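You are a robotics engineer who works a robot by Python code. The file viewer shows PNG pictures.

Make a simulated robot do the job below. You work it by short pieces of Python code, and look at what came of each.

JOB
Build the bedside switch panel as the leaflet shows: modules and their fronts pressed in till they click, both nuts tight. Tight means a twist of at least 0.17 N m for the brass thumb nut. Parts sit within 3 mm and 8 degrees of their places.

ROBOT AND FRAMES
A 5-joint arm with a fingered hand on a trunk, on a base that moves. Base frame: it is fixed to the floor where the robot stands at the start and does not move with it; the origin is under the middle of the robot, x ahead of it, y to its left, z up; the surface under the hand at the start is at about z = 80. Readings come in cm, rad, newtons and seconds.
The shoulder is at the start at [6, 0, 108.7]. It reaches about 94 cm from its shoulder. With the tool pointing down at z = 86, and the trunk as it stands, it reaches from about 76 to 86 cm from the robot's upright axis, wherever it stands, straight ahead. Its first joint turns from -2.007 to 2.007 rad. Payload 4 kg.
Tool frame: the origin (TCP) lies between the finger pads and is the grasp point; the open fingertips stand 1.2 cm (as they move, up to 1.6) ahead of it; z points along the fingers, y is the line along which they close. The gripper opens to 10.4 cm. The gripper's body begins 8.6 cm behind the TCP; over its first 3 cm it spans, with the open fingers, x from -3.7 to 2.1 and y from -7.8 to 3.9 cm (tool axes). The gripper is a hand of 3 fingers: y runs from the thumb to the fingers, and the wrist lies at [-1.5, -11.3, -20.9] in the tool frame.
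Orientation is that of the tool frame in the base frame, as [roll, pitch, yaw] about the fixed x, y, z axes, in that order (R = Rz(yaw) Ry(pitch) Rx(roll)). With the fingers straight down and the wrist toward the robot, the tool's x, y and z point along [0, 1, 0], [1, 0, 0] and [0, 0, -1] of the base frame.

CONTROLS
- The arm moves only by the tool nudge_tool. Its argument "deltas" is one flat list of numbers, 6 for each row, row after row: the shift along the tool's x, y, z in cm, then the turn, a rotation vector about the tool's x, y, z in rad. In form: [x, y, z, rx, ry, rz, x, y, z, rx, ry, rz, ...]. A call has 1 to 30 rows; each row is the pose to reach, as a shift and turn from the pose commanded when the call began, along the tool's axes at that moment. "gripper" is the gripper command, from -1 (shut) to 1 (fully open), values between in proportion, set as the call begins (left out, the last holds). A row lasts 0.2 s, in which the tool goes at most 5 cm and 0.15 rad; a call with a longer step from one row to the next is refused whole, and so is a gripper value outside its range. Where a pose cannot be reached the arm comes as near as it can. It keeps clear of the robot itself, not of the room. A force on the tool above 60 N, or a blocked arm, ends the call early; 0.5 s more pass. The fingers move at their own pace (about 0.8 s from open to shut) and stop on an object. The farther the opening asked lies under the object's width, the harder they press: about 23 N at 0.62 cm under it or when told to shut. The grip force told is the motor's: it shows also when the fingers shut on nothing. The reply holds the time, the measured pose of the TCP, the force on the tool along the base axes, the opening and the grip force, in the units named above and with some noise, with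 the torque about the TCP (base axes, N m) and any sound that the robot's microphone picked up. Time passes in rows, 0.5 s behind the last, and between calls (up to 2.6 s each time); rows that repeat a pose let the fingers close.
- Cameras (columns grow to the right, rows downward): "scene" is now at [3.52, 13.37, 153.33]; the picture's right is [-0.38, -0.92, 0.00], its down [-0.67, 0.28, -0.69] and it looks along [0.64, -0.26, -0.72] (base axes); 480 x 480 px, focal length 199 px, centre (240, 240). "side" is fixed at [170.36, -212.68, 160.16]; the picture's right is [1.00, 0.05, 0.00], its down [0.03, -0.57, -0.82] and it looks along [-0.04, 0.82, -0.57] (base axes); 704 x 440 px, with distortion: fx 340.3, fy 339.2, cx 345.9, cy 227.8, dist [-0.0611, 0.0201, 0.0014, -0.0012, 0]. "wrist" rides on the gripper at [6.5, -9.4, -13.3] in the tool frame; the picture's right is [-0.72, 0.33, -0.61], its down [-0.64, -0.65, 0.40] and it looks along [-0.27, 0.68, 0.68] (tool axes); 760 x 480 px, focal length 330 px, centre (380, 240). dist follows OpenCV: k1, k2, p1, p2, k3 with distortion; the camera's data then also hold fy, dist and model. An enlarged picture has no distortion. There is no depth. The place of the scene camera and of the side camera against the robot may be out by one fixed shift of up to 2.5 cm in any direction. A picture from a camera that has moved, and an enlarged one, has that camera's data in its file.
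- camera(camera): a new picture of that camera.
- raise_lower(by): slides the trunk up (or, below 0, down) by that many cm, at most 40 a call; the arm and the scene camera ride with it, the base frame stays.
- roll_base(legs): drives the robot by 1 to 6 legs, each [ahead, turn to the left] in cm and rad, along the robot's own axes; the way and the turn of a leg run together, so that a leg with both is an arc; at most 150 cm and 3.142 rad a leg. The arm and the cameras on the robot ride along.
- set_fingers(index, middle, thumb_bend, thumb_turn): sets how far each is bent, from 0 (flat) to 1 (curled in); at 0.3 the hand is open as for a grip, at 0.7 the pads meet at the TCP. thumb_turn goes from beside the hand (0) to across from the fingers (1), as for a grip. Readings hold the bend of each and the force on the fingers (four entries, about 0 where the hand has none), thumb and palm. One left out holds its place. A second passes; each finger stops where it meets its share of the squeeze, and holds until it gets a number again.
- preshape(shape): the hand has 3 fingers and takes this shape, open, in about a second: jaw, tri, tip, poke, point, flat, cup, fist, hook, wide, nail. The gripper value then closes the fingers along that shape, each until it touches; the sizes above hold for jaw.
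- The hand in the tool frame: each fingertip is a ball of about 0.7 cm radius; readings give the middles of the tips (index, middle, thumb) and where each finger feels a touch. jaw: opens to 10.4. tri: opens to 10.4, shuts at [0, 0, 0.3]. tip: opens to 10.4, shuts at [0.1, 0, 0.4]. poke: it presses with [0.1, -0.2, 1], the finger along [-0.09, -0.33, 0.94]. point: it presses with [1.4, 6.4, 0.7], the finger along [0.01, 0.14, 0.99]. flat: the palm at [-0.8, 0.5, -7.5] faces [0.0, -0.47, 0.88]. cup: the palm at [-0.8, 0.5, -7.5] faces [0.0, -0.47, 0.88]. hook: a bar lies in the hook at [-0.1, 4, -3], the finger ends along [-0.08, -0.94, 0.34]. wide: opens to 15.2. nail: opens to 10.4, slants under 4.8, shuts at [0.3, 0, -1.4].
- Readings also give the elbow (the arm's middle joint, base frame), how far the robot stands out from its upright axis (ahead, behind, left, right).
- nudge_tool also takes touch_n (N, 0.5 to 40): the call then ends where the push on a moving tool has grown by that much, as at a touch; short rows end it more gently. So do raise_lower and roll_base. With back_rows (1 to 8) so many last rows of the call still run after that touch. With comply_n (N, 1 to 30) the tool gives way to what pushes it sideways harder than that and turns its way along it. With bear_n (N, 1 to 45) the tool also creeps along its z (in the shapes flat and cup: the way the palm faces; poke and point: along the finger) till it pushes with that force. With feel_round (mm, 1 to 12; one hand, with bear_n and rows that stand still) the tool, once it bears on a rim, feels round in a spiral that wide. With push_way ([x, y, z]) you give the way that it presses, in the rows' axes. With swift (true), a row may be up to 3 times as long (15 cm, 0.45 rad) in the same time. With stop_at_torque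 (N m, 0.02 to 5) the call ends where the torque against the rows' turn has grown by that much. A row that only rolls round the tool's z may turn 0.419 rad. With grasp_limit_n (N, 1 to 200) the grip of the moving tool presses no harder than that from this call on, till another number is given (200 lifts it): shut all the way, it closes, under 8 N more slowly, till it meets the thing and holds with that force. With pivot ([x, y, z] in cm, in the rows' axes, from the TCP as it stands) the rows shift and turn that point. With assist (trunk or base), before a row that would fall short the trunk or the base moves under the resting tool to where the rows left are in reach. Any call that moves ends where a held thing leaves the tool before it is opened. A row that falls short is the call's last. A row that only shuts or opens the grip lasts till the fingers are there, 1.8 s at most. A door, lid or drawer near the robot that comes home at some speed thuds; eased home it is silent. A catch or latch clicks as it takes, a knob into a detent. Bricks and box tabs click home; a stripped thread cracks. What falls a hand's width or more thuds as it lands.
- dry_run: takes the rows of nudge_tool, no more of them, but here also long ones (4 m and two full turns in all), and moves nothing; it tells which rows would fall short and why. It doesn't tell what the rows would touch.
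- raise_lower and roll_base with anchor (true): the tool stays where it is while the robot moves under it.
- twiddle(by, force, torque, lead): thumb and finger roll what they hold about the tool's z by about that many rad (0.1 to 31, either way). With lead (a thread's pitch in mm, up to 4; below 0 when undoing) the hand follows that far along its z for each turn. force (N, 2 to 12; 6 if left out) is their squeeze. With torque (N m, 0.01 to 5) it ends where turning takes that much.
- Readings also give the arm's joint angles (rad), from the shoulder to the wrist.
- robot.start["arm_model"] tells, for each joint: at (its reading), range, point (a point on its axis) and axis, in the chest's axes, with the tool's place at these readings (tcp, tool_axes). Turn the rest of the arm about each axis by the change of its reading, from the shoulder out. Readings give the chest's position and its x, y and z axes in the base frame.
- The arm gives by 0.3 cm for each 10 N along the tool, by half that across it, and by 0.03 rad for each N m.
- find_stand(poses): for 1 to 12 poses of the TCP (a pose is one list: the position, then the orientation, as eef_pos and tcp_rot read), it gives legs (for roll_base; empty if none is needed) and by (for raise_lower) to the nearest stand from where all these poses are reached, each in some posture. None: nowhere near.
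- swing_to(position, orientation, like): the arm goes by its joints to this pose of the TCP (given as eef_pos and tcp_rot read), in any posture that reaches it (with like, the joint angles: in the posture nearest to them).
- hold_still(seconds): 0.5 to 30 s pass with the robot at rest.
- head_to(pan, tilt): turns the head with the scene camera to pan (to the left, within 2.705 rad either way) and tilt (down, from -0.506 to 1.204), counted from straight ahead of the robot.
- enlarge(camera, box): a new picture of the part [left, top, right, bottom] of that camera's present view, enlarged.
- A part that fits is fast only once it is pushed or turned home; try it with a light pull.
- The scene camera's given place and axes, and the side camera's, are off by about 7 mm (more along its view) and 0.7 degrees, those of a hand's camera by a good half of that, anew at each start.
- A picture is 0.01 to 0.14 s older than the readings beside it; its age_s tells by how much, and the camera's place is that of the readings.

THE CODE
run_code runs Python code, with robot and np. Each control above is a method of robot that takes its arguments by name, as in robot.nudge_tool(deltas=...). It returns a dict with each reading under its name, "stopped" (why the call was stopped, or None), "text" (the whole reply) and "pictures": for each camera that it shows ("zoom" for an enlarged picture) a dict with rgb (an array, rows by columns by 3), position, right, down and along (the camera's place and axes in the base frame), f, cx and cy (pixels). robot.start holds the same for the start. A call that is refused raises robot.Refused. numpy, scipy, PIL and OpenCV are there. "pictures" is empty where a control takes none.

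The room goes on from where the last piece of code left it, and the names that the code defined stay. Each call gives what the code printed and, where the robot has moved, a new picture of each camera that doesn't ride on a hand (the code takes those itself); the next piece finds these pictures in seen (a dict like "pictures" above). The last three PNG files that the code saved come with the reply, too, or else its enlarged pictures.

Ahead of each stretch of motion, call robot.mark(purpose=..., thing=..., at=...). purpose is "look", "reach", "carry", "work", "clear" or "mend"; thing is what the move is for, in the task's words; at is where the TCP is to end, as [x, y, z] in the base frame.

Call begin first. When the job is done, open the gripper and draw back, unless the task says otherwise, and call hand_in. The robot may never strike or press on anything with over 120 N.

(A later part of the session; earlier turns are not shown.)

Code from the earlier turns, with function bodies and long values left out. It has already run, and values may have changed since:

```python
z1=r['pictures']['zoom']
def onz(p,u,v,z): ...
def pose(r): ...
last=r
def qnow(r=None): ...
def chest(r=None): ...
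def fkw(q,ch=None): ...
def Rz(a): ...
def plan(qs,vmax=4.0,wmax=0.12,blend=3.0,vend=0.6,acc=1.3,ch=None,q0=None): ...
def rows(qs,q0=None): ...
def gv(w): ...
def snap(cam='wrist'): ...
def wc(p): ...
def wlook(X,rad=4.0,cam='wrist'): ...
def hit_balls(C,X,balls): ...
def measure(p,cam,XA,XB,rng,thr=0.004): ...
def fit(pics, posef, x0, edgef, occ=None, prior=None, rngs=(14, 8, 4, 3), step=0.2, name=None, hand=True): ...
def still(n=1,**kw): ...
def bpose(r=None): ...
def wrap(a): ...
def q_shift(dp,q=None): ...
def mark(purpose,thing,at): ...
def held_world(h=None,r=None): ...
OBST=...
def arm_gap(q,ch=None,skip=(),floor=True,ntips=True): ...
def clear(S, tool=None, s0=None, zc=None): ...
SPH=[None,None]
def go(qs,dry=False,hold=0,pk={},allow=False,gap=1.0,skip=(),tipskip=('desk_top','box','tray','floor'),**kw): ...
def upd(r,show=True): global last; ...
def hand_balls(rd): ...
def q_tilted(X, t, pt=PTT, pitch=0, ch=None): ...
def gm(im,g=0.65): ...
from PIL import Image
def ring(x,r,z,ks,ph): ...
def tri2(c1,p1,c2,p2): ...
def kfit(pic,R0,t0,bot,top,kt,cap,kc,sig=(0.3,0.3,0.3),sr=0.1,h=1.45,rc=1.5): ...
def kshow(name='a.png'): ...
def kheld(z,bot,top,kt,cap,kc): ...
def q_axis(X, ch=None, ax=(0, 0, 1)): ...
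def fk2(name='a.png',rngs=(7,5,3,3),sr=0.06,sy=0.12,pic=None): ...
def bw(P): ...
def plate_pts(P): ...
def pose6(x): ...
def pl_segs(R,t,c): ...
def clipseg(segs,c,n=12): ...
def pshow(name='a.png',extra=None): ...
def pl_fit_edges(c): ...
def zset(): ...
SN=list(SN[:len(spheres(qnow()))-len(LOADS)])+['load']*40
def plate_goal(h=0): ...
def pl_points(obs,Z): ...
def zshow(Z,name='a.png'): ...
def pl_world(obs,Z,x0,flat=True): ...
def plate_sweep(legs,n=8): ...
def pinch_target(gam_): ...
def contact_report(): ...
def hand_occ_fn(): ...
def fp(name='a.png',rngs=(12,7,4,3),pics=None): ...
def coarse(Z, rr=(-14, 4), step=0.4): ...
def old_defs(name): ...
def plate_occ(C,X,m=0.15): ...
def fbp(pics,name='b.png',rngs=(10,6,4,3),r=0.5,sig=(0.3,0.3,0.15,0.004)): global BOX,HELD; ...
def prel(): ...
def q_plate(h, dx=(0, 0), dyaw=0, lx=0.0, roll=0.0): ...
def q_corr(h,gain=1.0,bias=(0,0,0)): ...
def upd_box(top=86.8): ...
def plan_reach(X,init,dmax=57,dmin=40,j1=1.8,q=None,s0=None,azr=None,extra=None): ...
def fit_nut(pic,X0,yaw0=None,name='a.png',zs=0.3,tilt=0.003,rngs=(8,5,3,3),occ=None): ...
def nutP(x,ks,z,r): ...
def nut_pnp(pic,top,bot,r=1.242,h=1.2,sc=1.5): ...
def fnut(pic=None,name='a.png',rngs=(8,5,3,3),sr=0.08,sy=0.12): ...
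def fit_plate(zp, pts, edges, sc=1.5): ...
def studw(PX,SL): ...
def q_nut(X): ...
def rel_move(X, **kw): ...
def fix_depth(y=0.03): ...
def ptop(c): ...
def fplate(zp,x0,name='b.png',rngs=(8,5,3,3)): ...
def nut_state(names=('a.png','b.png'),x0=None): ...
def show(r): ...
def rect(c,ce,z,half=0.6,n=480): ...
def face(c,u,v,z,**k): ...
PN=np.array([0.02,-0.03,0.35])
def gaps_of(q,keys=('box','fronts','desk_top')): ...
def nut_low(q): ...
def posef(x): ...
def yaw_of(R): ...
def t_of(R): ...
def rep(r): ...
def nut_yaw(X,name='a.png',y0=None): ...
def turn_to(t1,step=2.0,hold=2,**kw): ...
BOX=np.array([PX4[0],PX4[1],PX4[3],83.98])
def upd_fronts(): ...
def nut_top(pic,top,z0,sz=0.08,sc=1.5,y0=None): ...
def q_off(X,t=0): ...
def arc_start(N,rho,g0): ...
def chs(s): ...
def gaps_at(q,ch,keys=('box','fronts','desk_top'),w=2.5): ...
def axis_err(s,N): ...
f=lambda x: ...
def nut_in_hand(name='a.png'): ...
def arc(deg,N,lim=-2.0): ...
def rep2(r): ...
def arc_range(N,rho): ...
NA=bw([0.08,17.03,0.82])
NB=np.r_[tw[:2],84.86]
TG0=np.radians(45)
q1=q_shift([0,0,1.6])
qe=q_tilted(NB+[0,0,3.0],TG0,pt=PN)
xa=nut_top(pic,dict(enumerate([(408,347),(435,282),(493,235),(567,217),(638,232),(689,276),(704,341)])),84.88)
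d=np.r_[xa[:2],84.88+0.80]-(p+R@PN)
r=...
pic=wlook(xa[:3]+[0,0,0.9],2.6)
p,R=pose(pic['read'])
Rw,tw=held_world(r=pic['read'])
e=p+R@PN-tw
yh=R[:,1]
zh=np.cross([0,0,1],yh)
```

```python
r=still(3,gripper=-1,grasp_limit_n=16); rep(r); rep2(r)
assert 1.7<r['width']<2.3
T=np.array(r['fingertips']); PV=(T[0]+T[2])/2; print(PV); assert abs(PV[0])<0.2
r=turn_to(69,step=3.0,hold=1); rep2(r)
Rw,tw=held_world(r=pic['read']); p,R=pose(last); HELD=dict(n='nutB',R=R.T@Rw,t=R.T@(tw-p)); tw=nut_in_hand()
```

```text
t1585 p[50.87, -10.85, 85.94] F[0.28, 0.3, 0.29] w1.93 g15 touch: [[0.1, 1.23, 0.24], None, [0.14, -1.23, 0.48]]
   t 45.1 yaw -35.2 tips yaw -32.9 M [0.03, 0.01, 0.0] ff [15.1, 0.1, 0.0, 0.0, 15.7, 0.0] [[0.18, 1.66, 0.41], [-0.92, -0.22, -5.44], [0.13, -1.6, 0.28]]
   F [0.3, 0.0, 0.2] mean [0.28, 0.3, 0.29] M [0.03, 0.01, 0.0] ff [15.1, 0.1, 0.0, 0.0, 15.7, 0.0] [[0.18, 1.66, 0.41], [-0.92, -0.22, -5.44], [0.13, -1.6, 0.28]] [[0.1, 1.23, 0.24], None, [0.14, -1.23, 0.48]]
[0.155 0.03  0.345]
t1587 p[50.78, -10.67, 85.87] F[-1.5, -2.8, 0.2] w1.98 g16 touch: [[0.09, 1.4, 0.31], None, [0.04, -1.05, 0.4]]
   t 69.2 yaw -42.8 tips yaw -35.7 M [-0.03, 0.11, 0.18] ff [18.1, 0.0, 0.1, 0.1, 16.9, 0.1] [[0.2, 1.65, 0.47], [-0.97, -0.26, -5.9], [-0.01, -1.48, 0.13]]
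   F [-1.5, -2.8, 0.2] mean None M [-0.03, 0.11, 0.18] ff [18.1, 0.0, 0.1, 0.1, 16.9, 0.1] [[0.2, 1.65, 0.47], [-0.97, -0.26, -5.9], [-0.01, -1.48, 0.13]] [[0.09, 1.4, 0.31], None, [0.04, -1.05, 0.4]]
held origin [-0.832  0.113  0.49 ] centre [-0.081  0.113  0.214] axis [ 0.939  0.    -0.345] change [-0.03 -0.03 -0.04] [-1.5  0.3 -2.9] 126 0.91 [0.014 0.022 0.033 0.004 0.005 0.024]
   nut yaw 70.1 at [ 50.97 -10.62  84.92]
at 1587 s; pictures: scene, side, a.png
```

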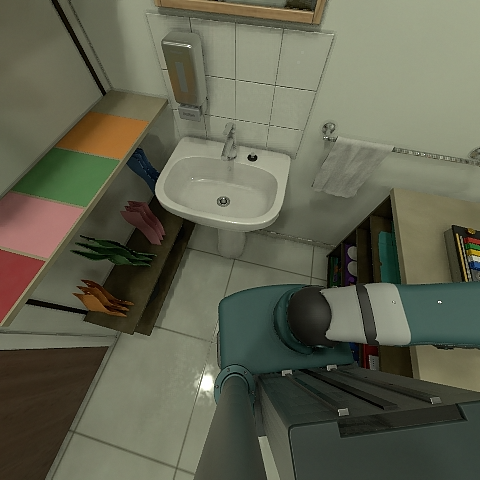

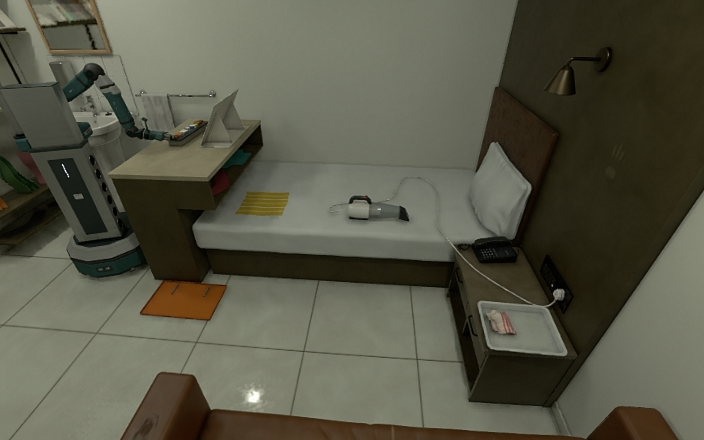

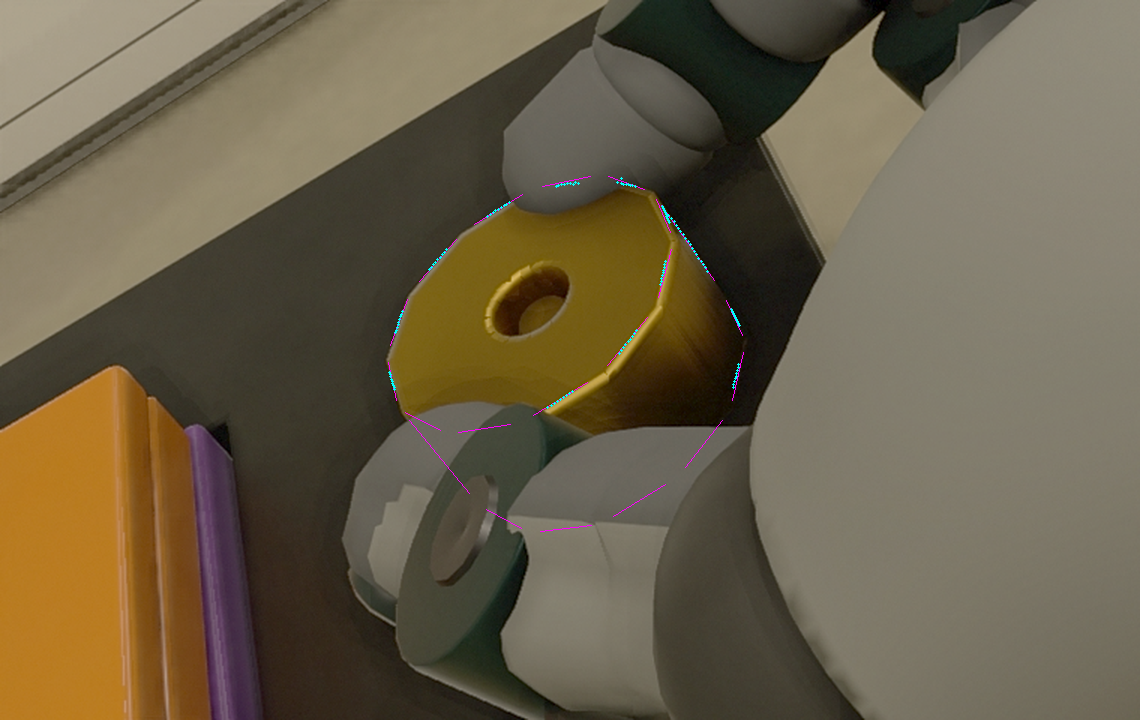

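```python
ch=chest(); p,R=fkw(qnow(),ch); X=p+R@PV; pit=-np.arcsin(R[2,1]); t0=t_of(R)
path=[q_tilted(X+np.array([1.7,-0.15,0])*s_,np.radians(t0+(76-t0)*s_),pt=PV,pitch=pit,ch=ch) for s_ in (0.08,0.22,0.4,0.6,0.78,0.92,1.0,1.0)]
assert 'every row is in reach' in robot.dry_run(deltas=rows(path))['text']
r=upd(robot.nudge_tool(deltas=rows(path))); rep(r); rep2(r)
r=upd(robot.hold_still(seconds=0.5)); rep2(r)
Rw,tw=held_world(r=pic['read']) if False else (Rz(np.radians(69)),tw+np.array([1.6,-0.1,0])); p,R=pose(last); HELD=dict(n='nutB',R=R.T@Rw,t=R.T@(tw-p)); tw=nut_in_hand()
zp=snap(); Image.fromarray(gm(zp['rgb'])).save('b.png')
```

```text
t1589 p[52.4, -10.55, 85.78] F[-2.2, 1.4, -0.2] w1.98 g16 touch: [[0.1, 1.24, 0.29], None, [0.11, -1.22, 0.17]]
   t 75.9 yaw -44.0 tips yaw -38.8 M [0.01, 0.02, 0.14] ff [15.0, 0.0, 0.0, 0.1, 16.6, 0.0] [[0.2, 1.65, 0.47], [-0.97, -0.26, -5.9], [0.07, -1.56, 0.2]]
   F [-2.2, 1.4, -0.2] mean None M [0.01, 0.02, 0.14] ff [15.0, 0.0, 0.0, 0.1, 16.6, 0.0] [[0.2, 1.65, 0.47], [-0.97, -0.26, -5.9], [0.07, -1.56, 0.2]] [[0.1, 1.24, 0.29], None, [0.11, -1.22, 0.17]]
t1589 p[52.41, -10.56, 85.78] F[-2.47, 2.47, 0.04] w1.98 g16 touch: [[0.11, 1.34, 0.3], None, [0.16, -1.17, 0.27]]
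   F [-2.3, 3.1, -0.3] mean [-2.47, 2.47, 0.04] M [-0.03, 0.01, 0.17] ff [15.3, 0.0, 0.1, 0.1, 16.6, 0.0] [[0.11, 1.5, 0.39], [-0.97, -0.26, -5.9], [0.03, -1.69, 0.25]] [[0.11, 1.34, 0.3], None, [0.16, -1.17, 0.27]]
held origin [-0.817  0.138  0.21 ] centre [-0.041  0.167  0.018] axis [ 0.97   0.036 -0.241] change [ 0.02 -0.06  0.01] [ 1.8 -0.8  2.1] 87 0.91 [0.016 0.026 0.034 0.004 0.003 0.037]
   nut yaw 71.1 at [ 52.52 -10.65  84.94]
at 1589 s; pictures: scene, side, a.png, b.png
```

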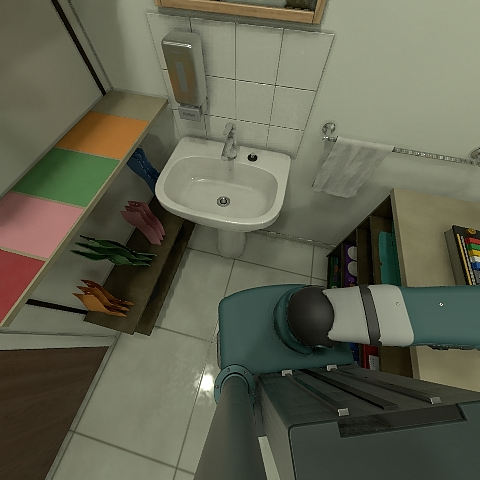

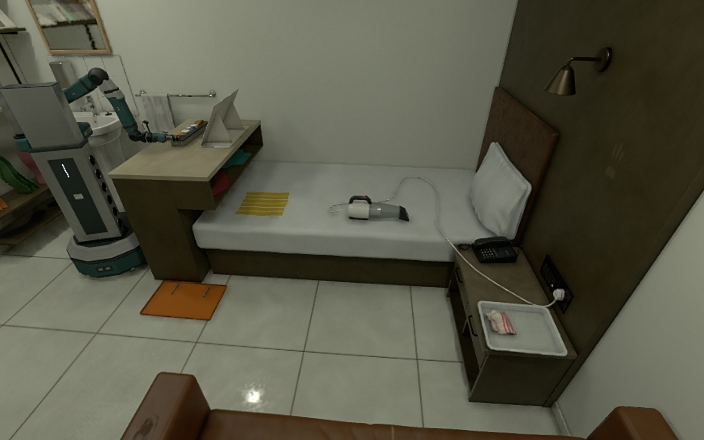

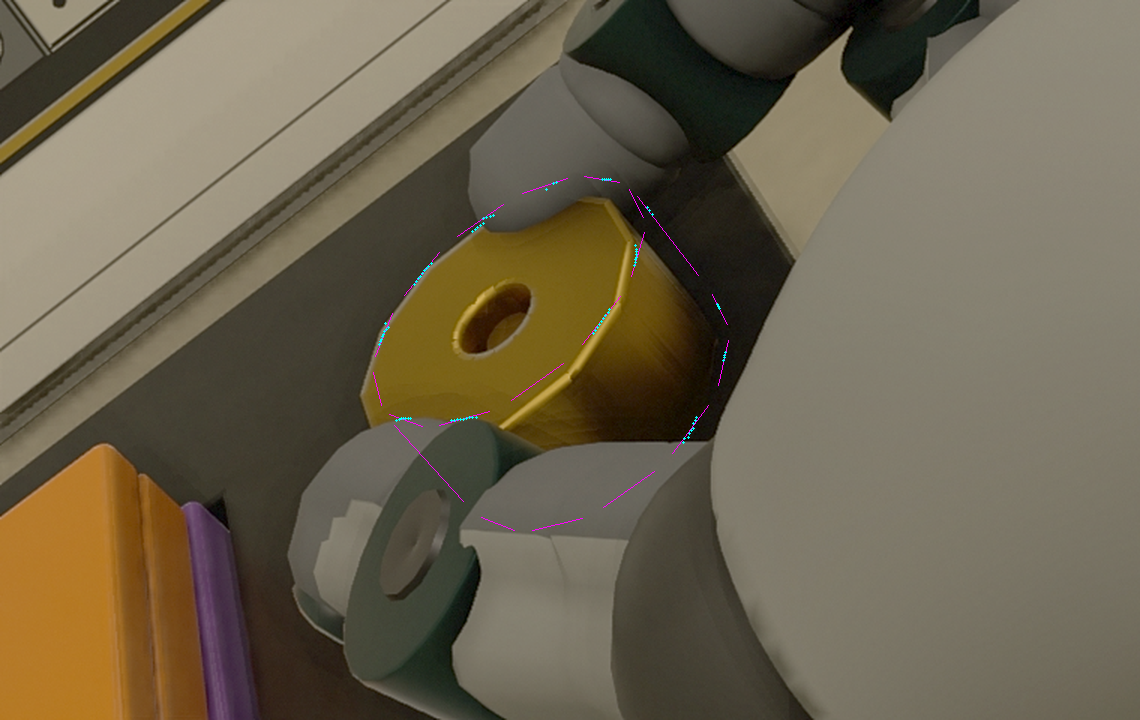

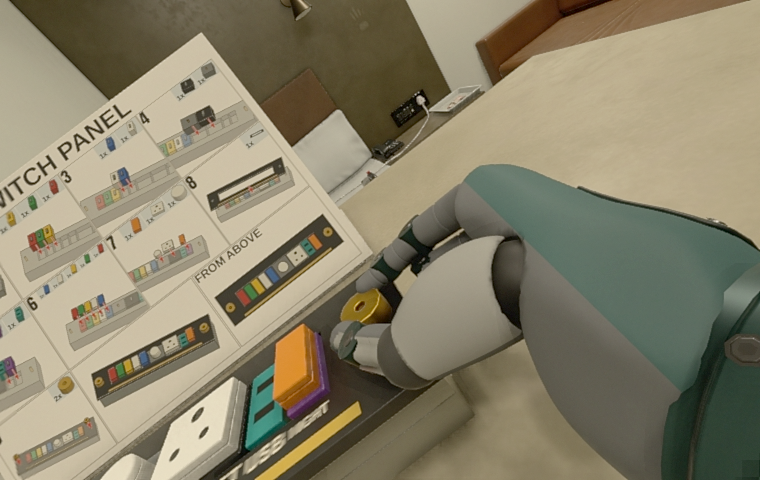

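```python
def plate_yaw(pic,pts,z=84.88,sc=1.5):
    c=wc(pic); P=np.array([onz(c,u_/sc,v_/sc,z) for u_,v_ in pts]); d=P[-1]-P[0]; return (np.degrees(np.arctan2(d[1],d[0]))+45)%90-45
def edge_yaw(pic,a,b,z=84.88,sc=1.5,rng=6):
    # the heading of a straight plate edge, refined on the picture
    c=wc(pic); A,B=[onz(c,u_/sc,v_/sc,z) for u_,v_ in(a,b)]; S=np.linspace(0.02,0.98,40)[:,None]; XA=A+(B-A)*S; XB=XA+(B-A)*0.01
    uv,n,ok=measure(pic,c,XA,XB,rng); P=np.array([onz(c,*w,z) for w in uv[ok]])[:,:2]
    for it in range(3):
        m=P.mean(0); V_=np.linalg.svd(P-m)[2]; res=(P-m)@V_[1]; P=P[np.abs(res)<max(0.01,2*res.std())]
    return (np.degrees(np.arctan2(V_[0,1],V_[0,0]))+45)%90-45
pic=wlook(tw+[0,0,0.9],2.6); Image.fromarray(gm(pic['rgb'])).resize((1140,720),Image.LANCZOS).save('b.png')
p,R=pose(last); HELD=dict(n='nutB',R=R.T@Rz(np.radians(69)),t=np.array([-0.8,0.0,0.52])); fnut(pic,rngs=(20,12,7,4,3),sr=0.01,sy=0.2); Rw,tw=held_world(r=pic['read']); print(np.degrees(np.arctan2(Rw[1,0],Rw[0,0])),tw)
```

```text
held origin [-0.819  0.012  0.279] centre [-0.042  0.02   0.089] axis [ 0.971  0.01  -0.238] change [-0.02  0.02 -0.24] [0.5 0.  5.2] 132 0.96 [0.012 0.02  0.027 0.003 0.003 0.016]
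74.20280672138651 [ 52.471 -10.518  84.918]
at 1589 s; pictures: b.png, a.png
```

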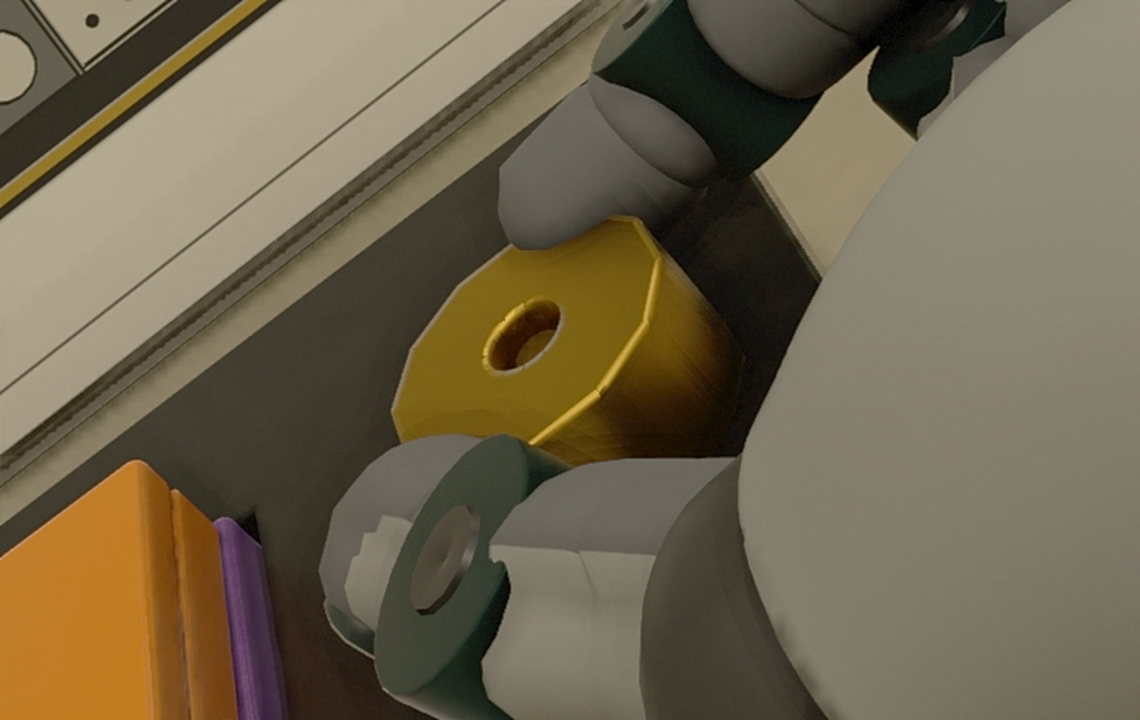

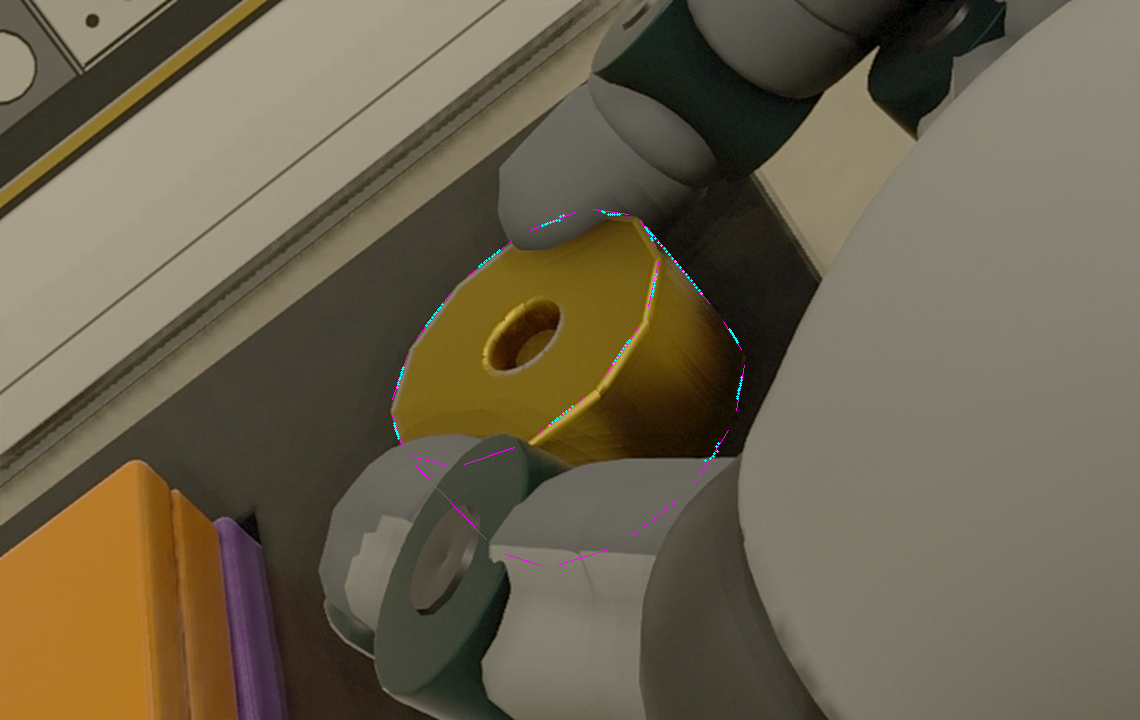

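```python
print('plate yaw',edge_yaw(pic,(5,519),(490,173)))
path=[q_shift([-0.03,0.03,-0.1]),q_shift([-0.05,0.05,-0.17])]; path+=[path[-1]]
r=upd(robot.nudge_tool(deltas=rows(path),gripper=-1,grasp_limit_n=22)); rep(r); rep2(r)
print(axis_err(bpose(),tw))
r=arc(8,tw,lim=-3.0); rep2(r)
r=upd(robot.hold_still(seconds=0.5)); rep2(r)
pic=wlook(tw+[0,0,0.9],2.6); Image.fromarray(gm(pic['rgb'])).resize((1140,720),Image.LANCZOS).save('b.png')
p,R=pose(last); HELD=dict(n='nutB',R=R.T@Rz(np.radians(71)),t=np.array([-0.7,0.0,0.33])); fnut(pic,rngs=(20,12,7,4,3),sr=0.01,sy=0.2); Rw,tw=held_world(r=pic['read']); print(np.degrees(np.arctan2(Rw[1,0],Rw[0,0])),tw)
```

```text
plate yaw -2.7522381930022988
t1590 p[52.55, -10.57, 85.69] F[1.6, 5.3, 0.8] w1.68 g22 touch: [[0.05, 1.04, 0.21], None, [0.19, -1.25, 0.18]]
   t 76.2 yaw -43.9 tips yaw -42.9 M [-0.11, -0.12, 0.03] ff [19.8, 0.1, 0.1, 0.1, 19.8, 0.0] [[-0.01, 1.4, 0.38], [-0.97, -0.26, -5.9], [0.24, -1.66, 0.26]]
   F [1.6, 5.3, 0.8] mean None M [-0.11, -0.12, 0.03] ff [19.8, 0.1, 0.1, 0.1, 19.8, 0.0] [[-0.01, 1.4, 0.38], [-0.97, -0.26, -5.9], [0.24, -1.66, 0.26]] [[0.05, 1.04, 0.21], None, [0.19, -1.25, 0.18]]
-0.5672602736317152
[ 5.6 20.3 18.1 31.8 17.1 42.8]
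t1592 p[52.56, -10.86, 85.75] F[3.6, 2.1, 1.8] w1.69 g22 touch: [[0.06, 1.06, 0.1], None, [0.25, -0.96, 0.12]]
base [ -8.61 -20.52] 99.5 planned [ -8.8  -20.29] 99.6 read [-8.54, -20.68, 1.736]
   t 76.0 yaw -52.1 tips yaw -51.1 M [-0.08, -0.01, 0.05] ff [19.5, 0.1, 0.0, 0.1, 18.9, 0.0] [[-0.07, 1.42, 0.29], [-0.97, -0.26, -5.9], [0.25, -1.47, 0.16]]
   F [3.6, 2.1, 1.8] mean None M [-0.08, -0.01, 0.05] ff [19.5, 0.1, 0.0, 0.1, 18.9, 0.0] [[-0.07, 1.42, 0.29], [-0.97, -0.26, -5.9], [0.25, -1.47, 0.16]] [[0.06, 1.06, 0.1], None, [0.25, -0.96, 0.12]]
t1592 p[52.6, -10.81, 85.78] F[1.3, 1.61, 0.62] w1.68 g22 touch: [[0.05, 1.08, 0.06], None, [0.25, -0.95, 0.11]]
   F [1.0, 0.3, 0.7] mean [1.3, 1.61, 0.62] M [-0.03, -0.03, 0.05] ff [17.9, 0.0, 0.0, 0.0, 18.5, 0.0] [[-0.07, 1.42, 0.29], [-0.97, -0.26, -5.9], [0.22, -1.41, 0.15]] [[0.05, 1.08, 0.06], None, [0.25, -0.95, 0.11]]
held origin [ 0.234 -1.162 -1.536] centre [ 1.015 -1.165 -1.708] axis [ 0.977 -0.004 -0.215] change [ 0.94 -1.17 -1.85] [0.5 1.5 7. ] 59 0.63 [0.016 0.019 0.028 0.004 0.006 0.027]
78.0525143513923 [ 50.752 -10.773  86.37 ]
at 1592 s; pictures: scene, side, b.png, a.png
```

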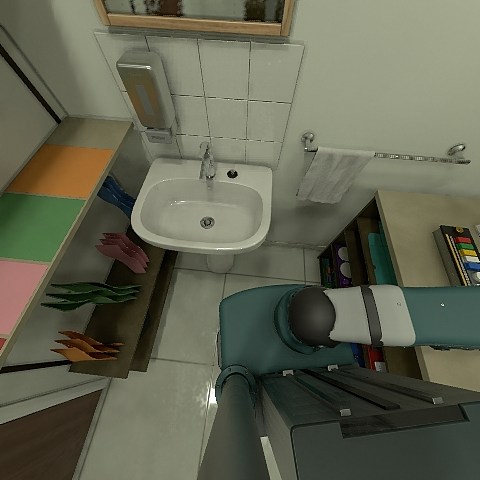

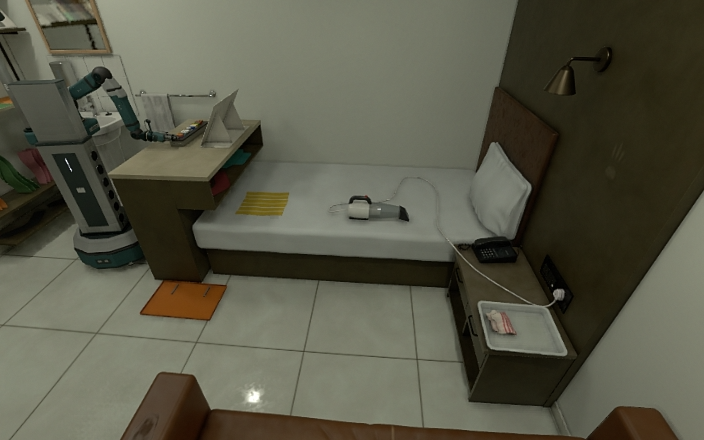

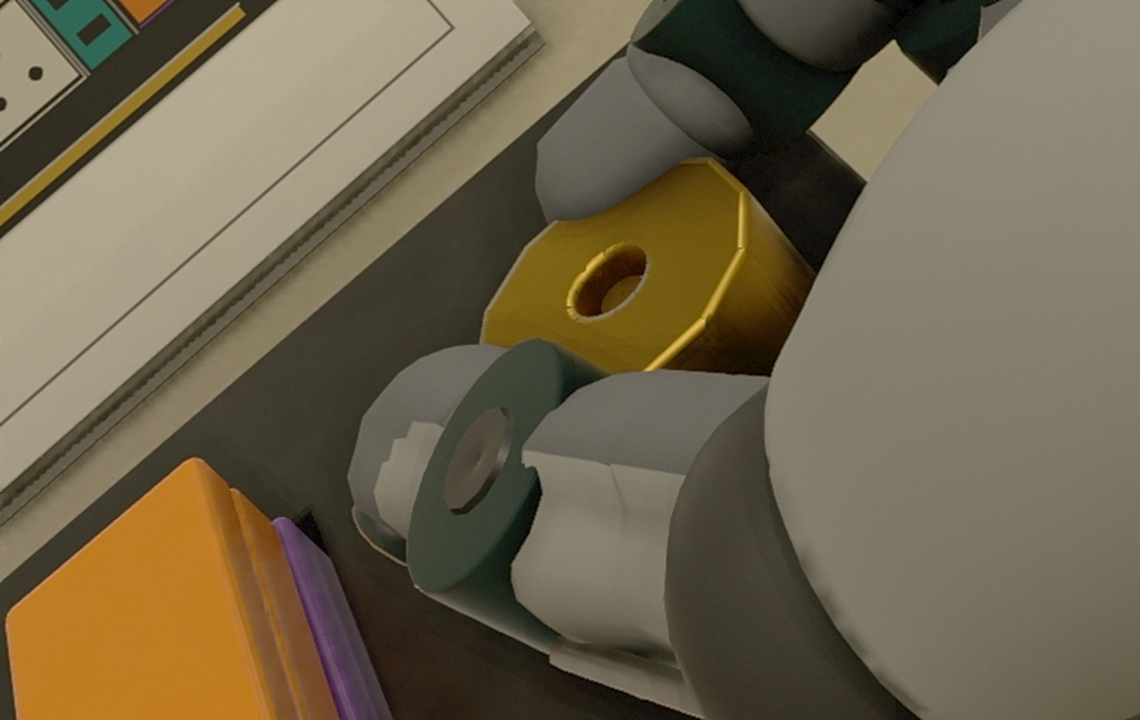

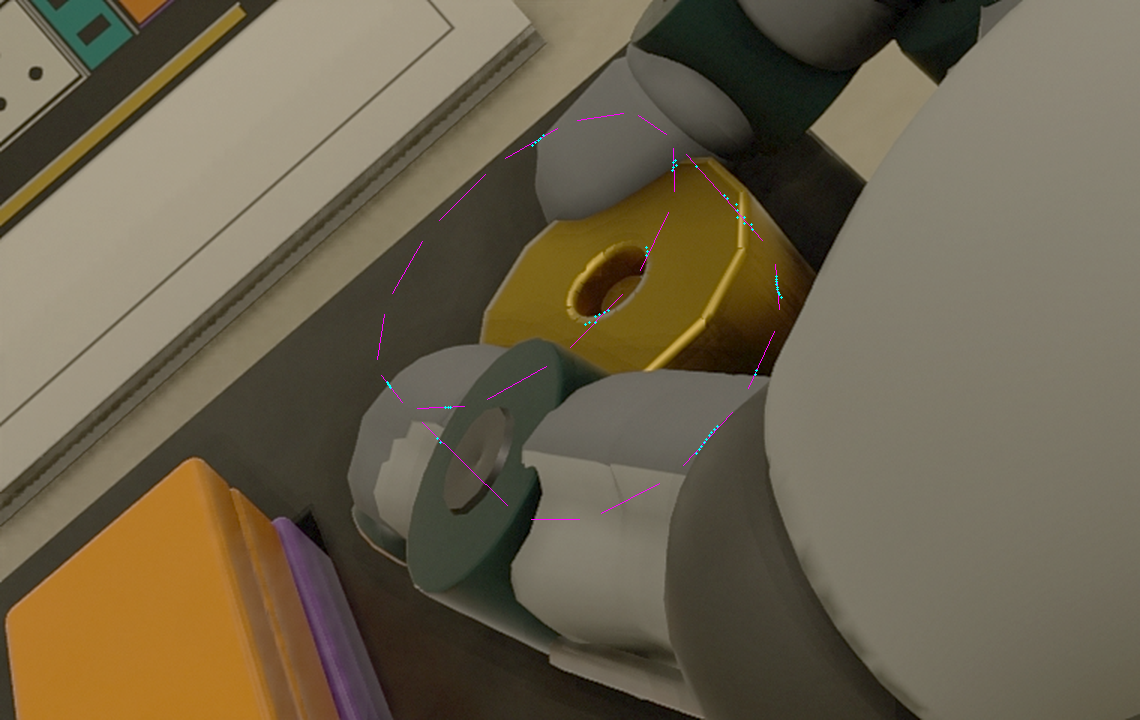

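```python
import inspect
BOX[:3]=[53.2,6.35,np.radians(-2.75)]; upd_box(84.8); upd_fronts()
print(list(OBST.keys())); print(SN)
NB=np.array([52.5,-10.6,84.9])
q1=q_shift([0,0,3.0]); q2=q_tilted(NB+[0,0,6.0],np.radians(-5),pt=PN)
path=plan([q1,q2]); print(len(path))
for q in path[::2]: print(np.round(fkw(q)[0],1),round(t_of(fkw(q)[1])),arm_gap(q,ntips=False))
print(robot.dry_run(deltas=rows(path))['text'].split('\n')[0])
```

```text
['desk_top', 'desk_body', 'desk_shelf', 'bed', 'night', 'sofa', 'chest', 'bin', 'wallW', 'wallS', 'wallE', 'wallN', 'shelves', 'sink', 'ped', 'tap', 'towel', 'leaf1', 'leaf2', 'leaf3', 'box', 'tray', 'plinth', 'sofaback', 'handles', 'fronts']
['up1', 'up2', 'elbow', 'f1', 'f2', 'f3', 'wrist', 'flange', 'palm0', 'palm1', 'palmR', 'palmL', 'thumbbase', 'cam', 'bracket', 'knI', 'knM', 'thumbIP', 'index', 'middle', 'thumb', 'load', 'load', 'load', 'load', 'load', 'load', 'load', 'load', 'load', 'load', 'load', 'load', 'load', 'load', 'load', 'load', 'load', 'load', 'load', 'load', 'load', 'load', 'load', 'load', 'load', 'load', 'load', 'load', 'load', 'load', 'load', 'load', 'load', 'load', 'load', 'load', 'load', 'load', 'load', 'load']
18
[ 52.6 -10.8  87. ] 76 (1.9, 'box', 'thumbIP')
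[ 52.6 -10.8  88.7] 67 (3.6, 'fronts', 'thumbIP')
[ 52.6 -10.8  89.3] 55 (4.2, 'fronts', 'thumbIP')
[ 52.6 -10.7  89.7] 43 (4.8, 'fronts', 'thumbIP')
[ 52.6 -10.7  90. ] 31 (5.4, 'fronts', 'thumbIP')
[ 52.6 -10.7  90.4] 19 (6.1, 'fronts', 'thumbIP')
[ 52.5 -10.6  90.7] 9 (6.7, 'fronts', 'thumbIP')
[ 52.5 -10.6  91. ] 0 (7.4, 'fronts', 'thumbIP')
[ 52.5 -10.6  91.2] -5 (7.8, 'fronts', 'thumbIP')
every row is in reach
at 1592 s; pictures: scene, side
```

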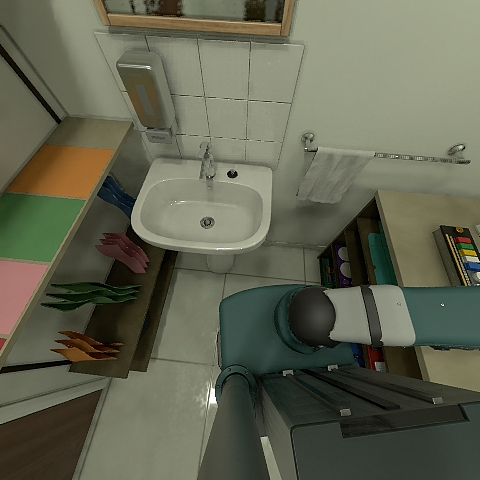

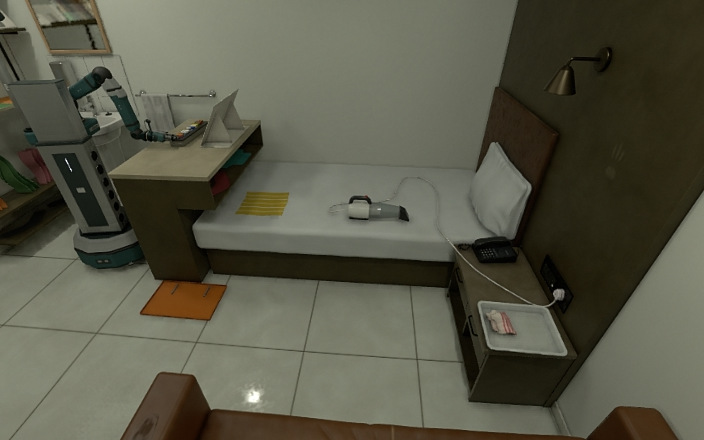

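```python
mark('clear','brass thumb nut (stud 2)',fkw(q2)[0])
r=still(3,gripper=gv(3.4)); rep2(r); HELD=None
assert r['width']>3.0 and np.linalg.norm(r['contact_force'])<3
q1=q_shift([0,0,3.0]); 
r=go([q1,q2],gap=-9,skip=('box','fronts')); rep(r)
r=upd(robot.preshape(shape='jaw')); rep2(r)
zp=wlook(NB+[0,0,0.6],rad=6); 
from PIL import Image
Image.fromarray(zp['rgb']).resize((1140,720),Image.LANCZOS).save('a.png')
```

```text
t1593 p[52.57, -10.88, 85.73] F[0.2, 0.18, 0.43] w3.63 g0
   F [-0.8, 0.5, -0.1] mean [0.2, 0.18, 0.43] M [0.01, 0.01, 0.0] ff [0.0, 0.0, 0.0, 0.0, 0.1, 0.0] [[0.05, 2.37, 0.45], [-0.9, -0.19, -4.82], [0.05, -2.44, 0.28]] None
t1598 p[52.54, -10.56, 91.2] F[0.0, 0.2, 0.4] w3.65 g0
   t -4.9 yaw 9.2 tips yaw 9.0 M [-0.02, -0.01, -0.02] ff [0.1, 0.0, 0.1, 0.0, 0.1, 0.0] [[0.05, 2.37, 0.45], [-0.93, -0.41, -4.71], [0.05, -2.44, 0.28]]
t1598 p[52.55, -10.56, 91.19] F[0.3, -0.1, -1.0] w9.77 g0
   F [0.3, -0.1, -1.0] mean None M [0.03, -0.04, -0.02] ff [0.0, 0.0, 0.0, 0.0, 0.0, 0.0] [[0.51, 5.87, 0.28], [-1.19, 5.62, 0.35], [0.0, -5.75, 0.2]] None
at 1599 s; pictures: scene, side, a.png
```

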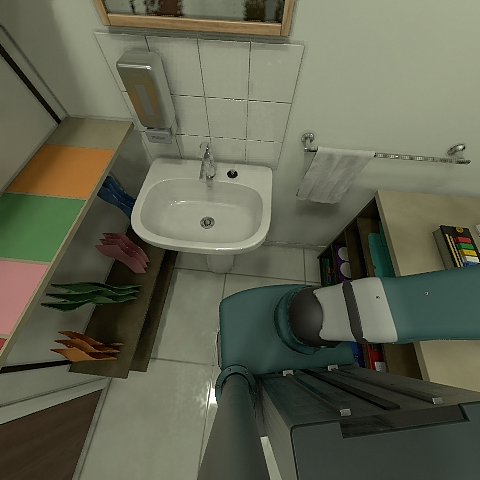

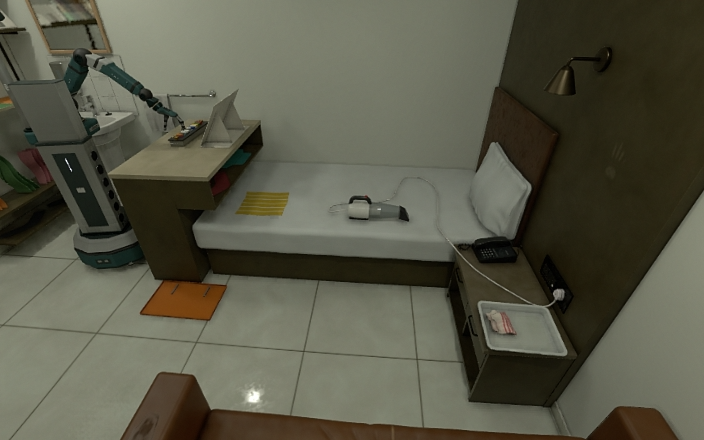

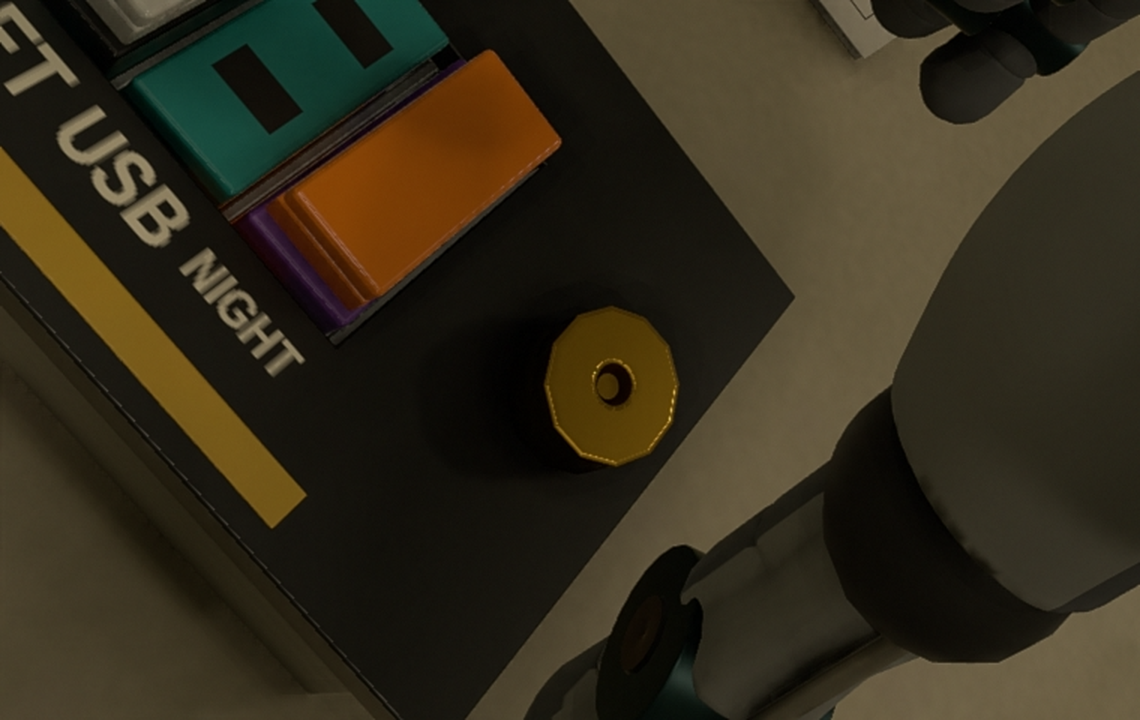

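```python
zw=zp
zp=wlook(NB+[0,0,1.0],rad=2.5); Image.fromarray(zp['rgb']).resize((1140,720),Image.LANCZOS).save('a.png')
```

```text
at 1599 s; pictures: a.png
```

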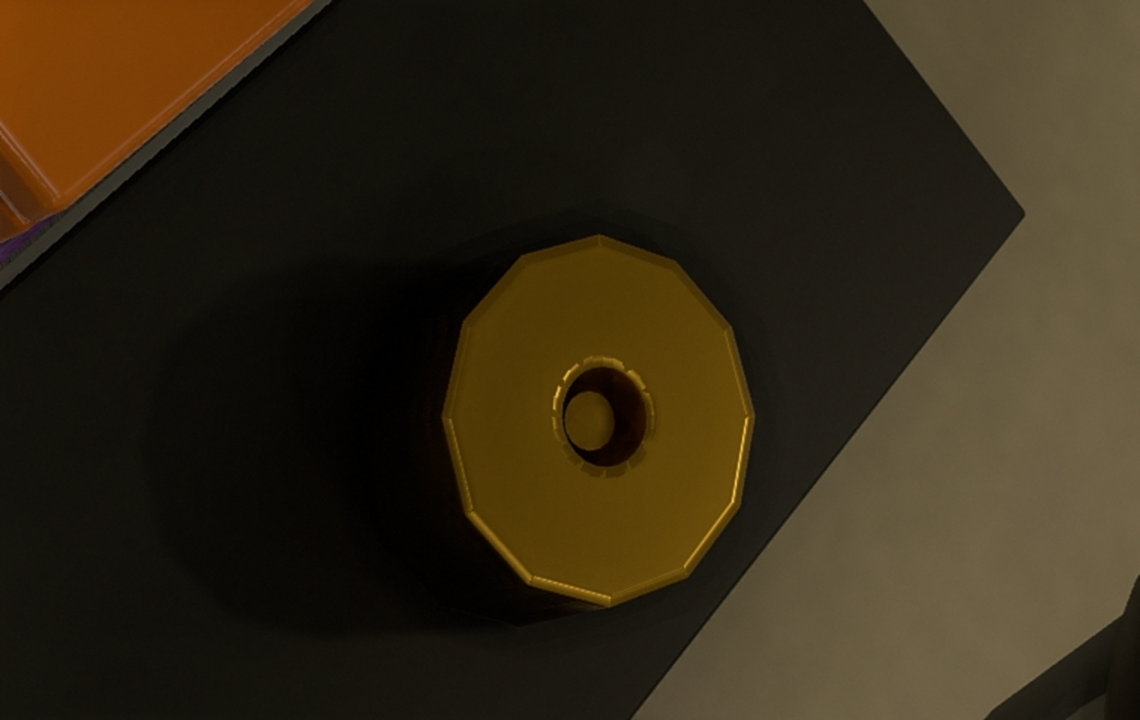

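```python
top={0:(599,234),1:(676,260),2:(732,327),3:(755,415),4:(741,506),5:(690,576),6:(611,607),7:(529,584),8:(465,515),9:(442,418),10:(462,321),11:(521,255)}
xb=nut_top(zp,top,84.87,sz=0.02)
def top_edges(c,r=1.242,h=1.16):
    a_=np.arange(13)*np.pi/6; V=np.c_[r*np.cos(a_),r*np.sin(a_)]
    return [(np.r_[V[i]*0.88+V[i+1]*0.12,h],np.r_[V[i]*0.12+V[i+1]*0.88,h]) for i in range(12)]
def nfit(pic,x0,name='b.png',rngs=(10,6,4,3),sz=0.03):
    cam=wc(pic); Bs=[(c,min(r,0.85)) for c,r in hand_balls(pic['read'])[:6]]
    x,info=fit([(pic,cam)],lambda x:(Rz(x0[3]+x[3]),x0[:3]+x[:3]),np.full(4,1e-3),top_edges,occ=lambda C,X:hit_balls(C,X,Bs),hand=False,prior=lambda x:np.repeat([x[2]/sz/3],16),rngs=rngs,name=name,step=0.03)
    o=x0+x; print('nut',o[:3].round(3),'vertex %.2f'%np.degrees(wrap(o[3])),info['n'],info['inl'],info['sd'].round(4)); return o
xb2=nfit(zp,xb)
print(edge_yaw(zp,(1018,222),(640,712)),edge_yaw(zp,(1018,205),(868,5)))
print(edge_yaw(zw,(790,303),(470,712)),edge_yaw(zw,(790,290),(575,5)))
c=wc(zp); print('corner',onz(c,1025/1.5,213/1.5,84.87))
```

```text
nut [ 52.282 -10.925  84.889] vertex 0 at 44.0 res 0.50
nut [ 52.28  -10.926  84.928] vertex 43.85 208 1.0 [0.006 0.004 0.011 0.01 ]
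-3.4618410438531555 -3.464767061465011
-3.4532800493321076 -3.4612943120794455
corner [ 57.017 -13.213  84.87 ]
at 1599 s; pictures: b.png
```

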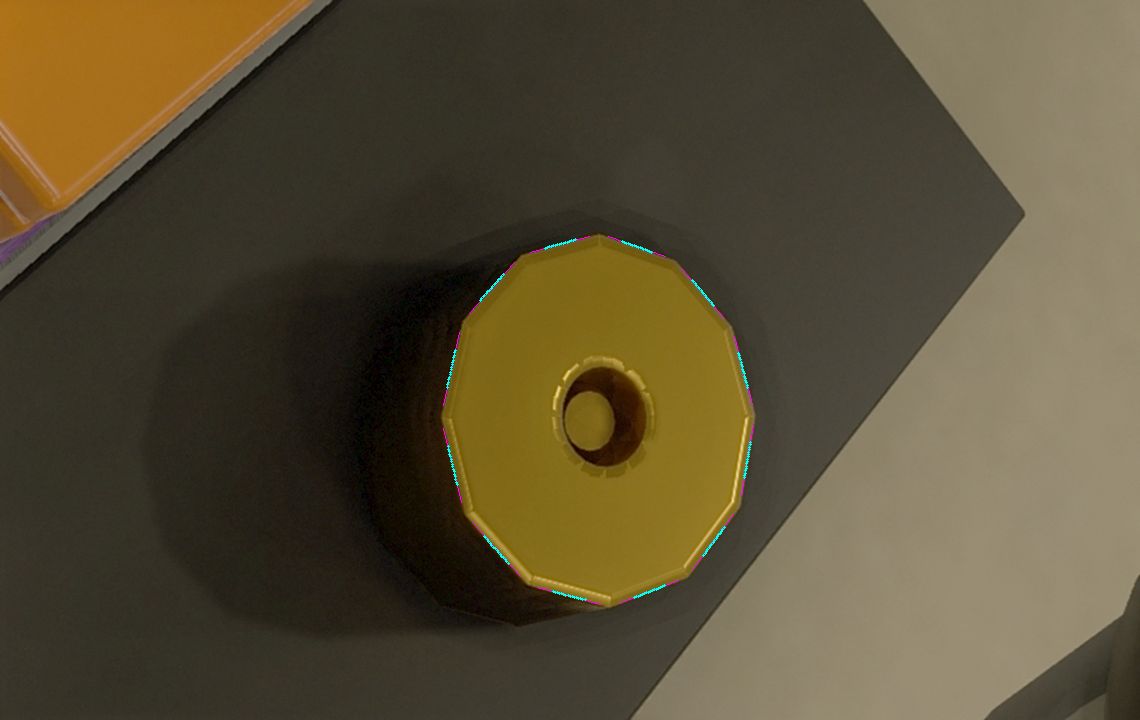

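```python
NB=np.r_[xb2[:2],84.88]; BOX[2]=np.radians(-3.46); BOX[:2]=NB[:2]-(Rz(BOX[2])@[0.128,-16.965,0])[:2]; upd_box(84.8); upd_fronts(); print(BOX)
PJ=np.array([-0.27,0.0,0.5])
mark('reach','brass thumb nut (stud 2)',NB+[0,0,1.3])
q=q_tilted(NB+[0,0,2.6],np.radians(-5),pt=PJ)
r=go([q],gap=-9,skip=('box','fronts'),hold=2,gripper=gv(3.5),pk=dict(vmax=1.2,acc=0.6,vend=0.4)); rep(r)
zp=wlook(NB+[0,0,1.5],rad=3.5); Image.fromarray(zp['rgb']).resize((1140,720),Image.LANCZOS).save('a.png')
x=nfit(zp,xb2); p,R=pose(last); print(np.array(last['fingertips'])@R.T+p-np.r_[x[:2],84.88])
```

```text
[53.176  6.016 -0.06  83.98 ]
t1600 p[52.03, -10.8, 88.12] F[-0.24, -0.34, 0.19] w3.62 g0
   t -4.9 yaw 9.2 tips yaw 16.1 M [0.0, 0.04, 0.0] ff [0.0, 0.0, 0.0, 0.0, 0.0, 0.1] [[0.58, 2.4, 0.4], [-1.08, 2.52, 0.42], [-0.01, -2.36, 0.32]]
nut [ 52.236 -11.09   84.925] vertex 43.74 174 0.83 [0.014 0.007 0.02  0.022]
[[ 2.077  1.21   2.798]
 [ 2.46  -0.405  2.921]
 [-2.529 -0.123  2.916]]
at 1600 s; pictures: scene, side, a.png, b.png
```

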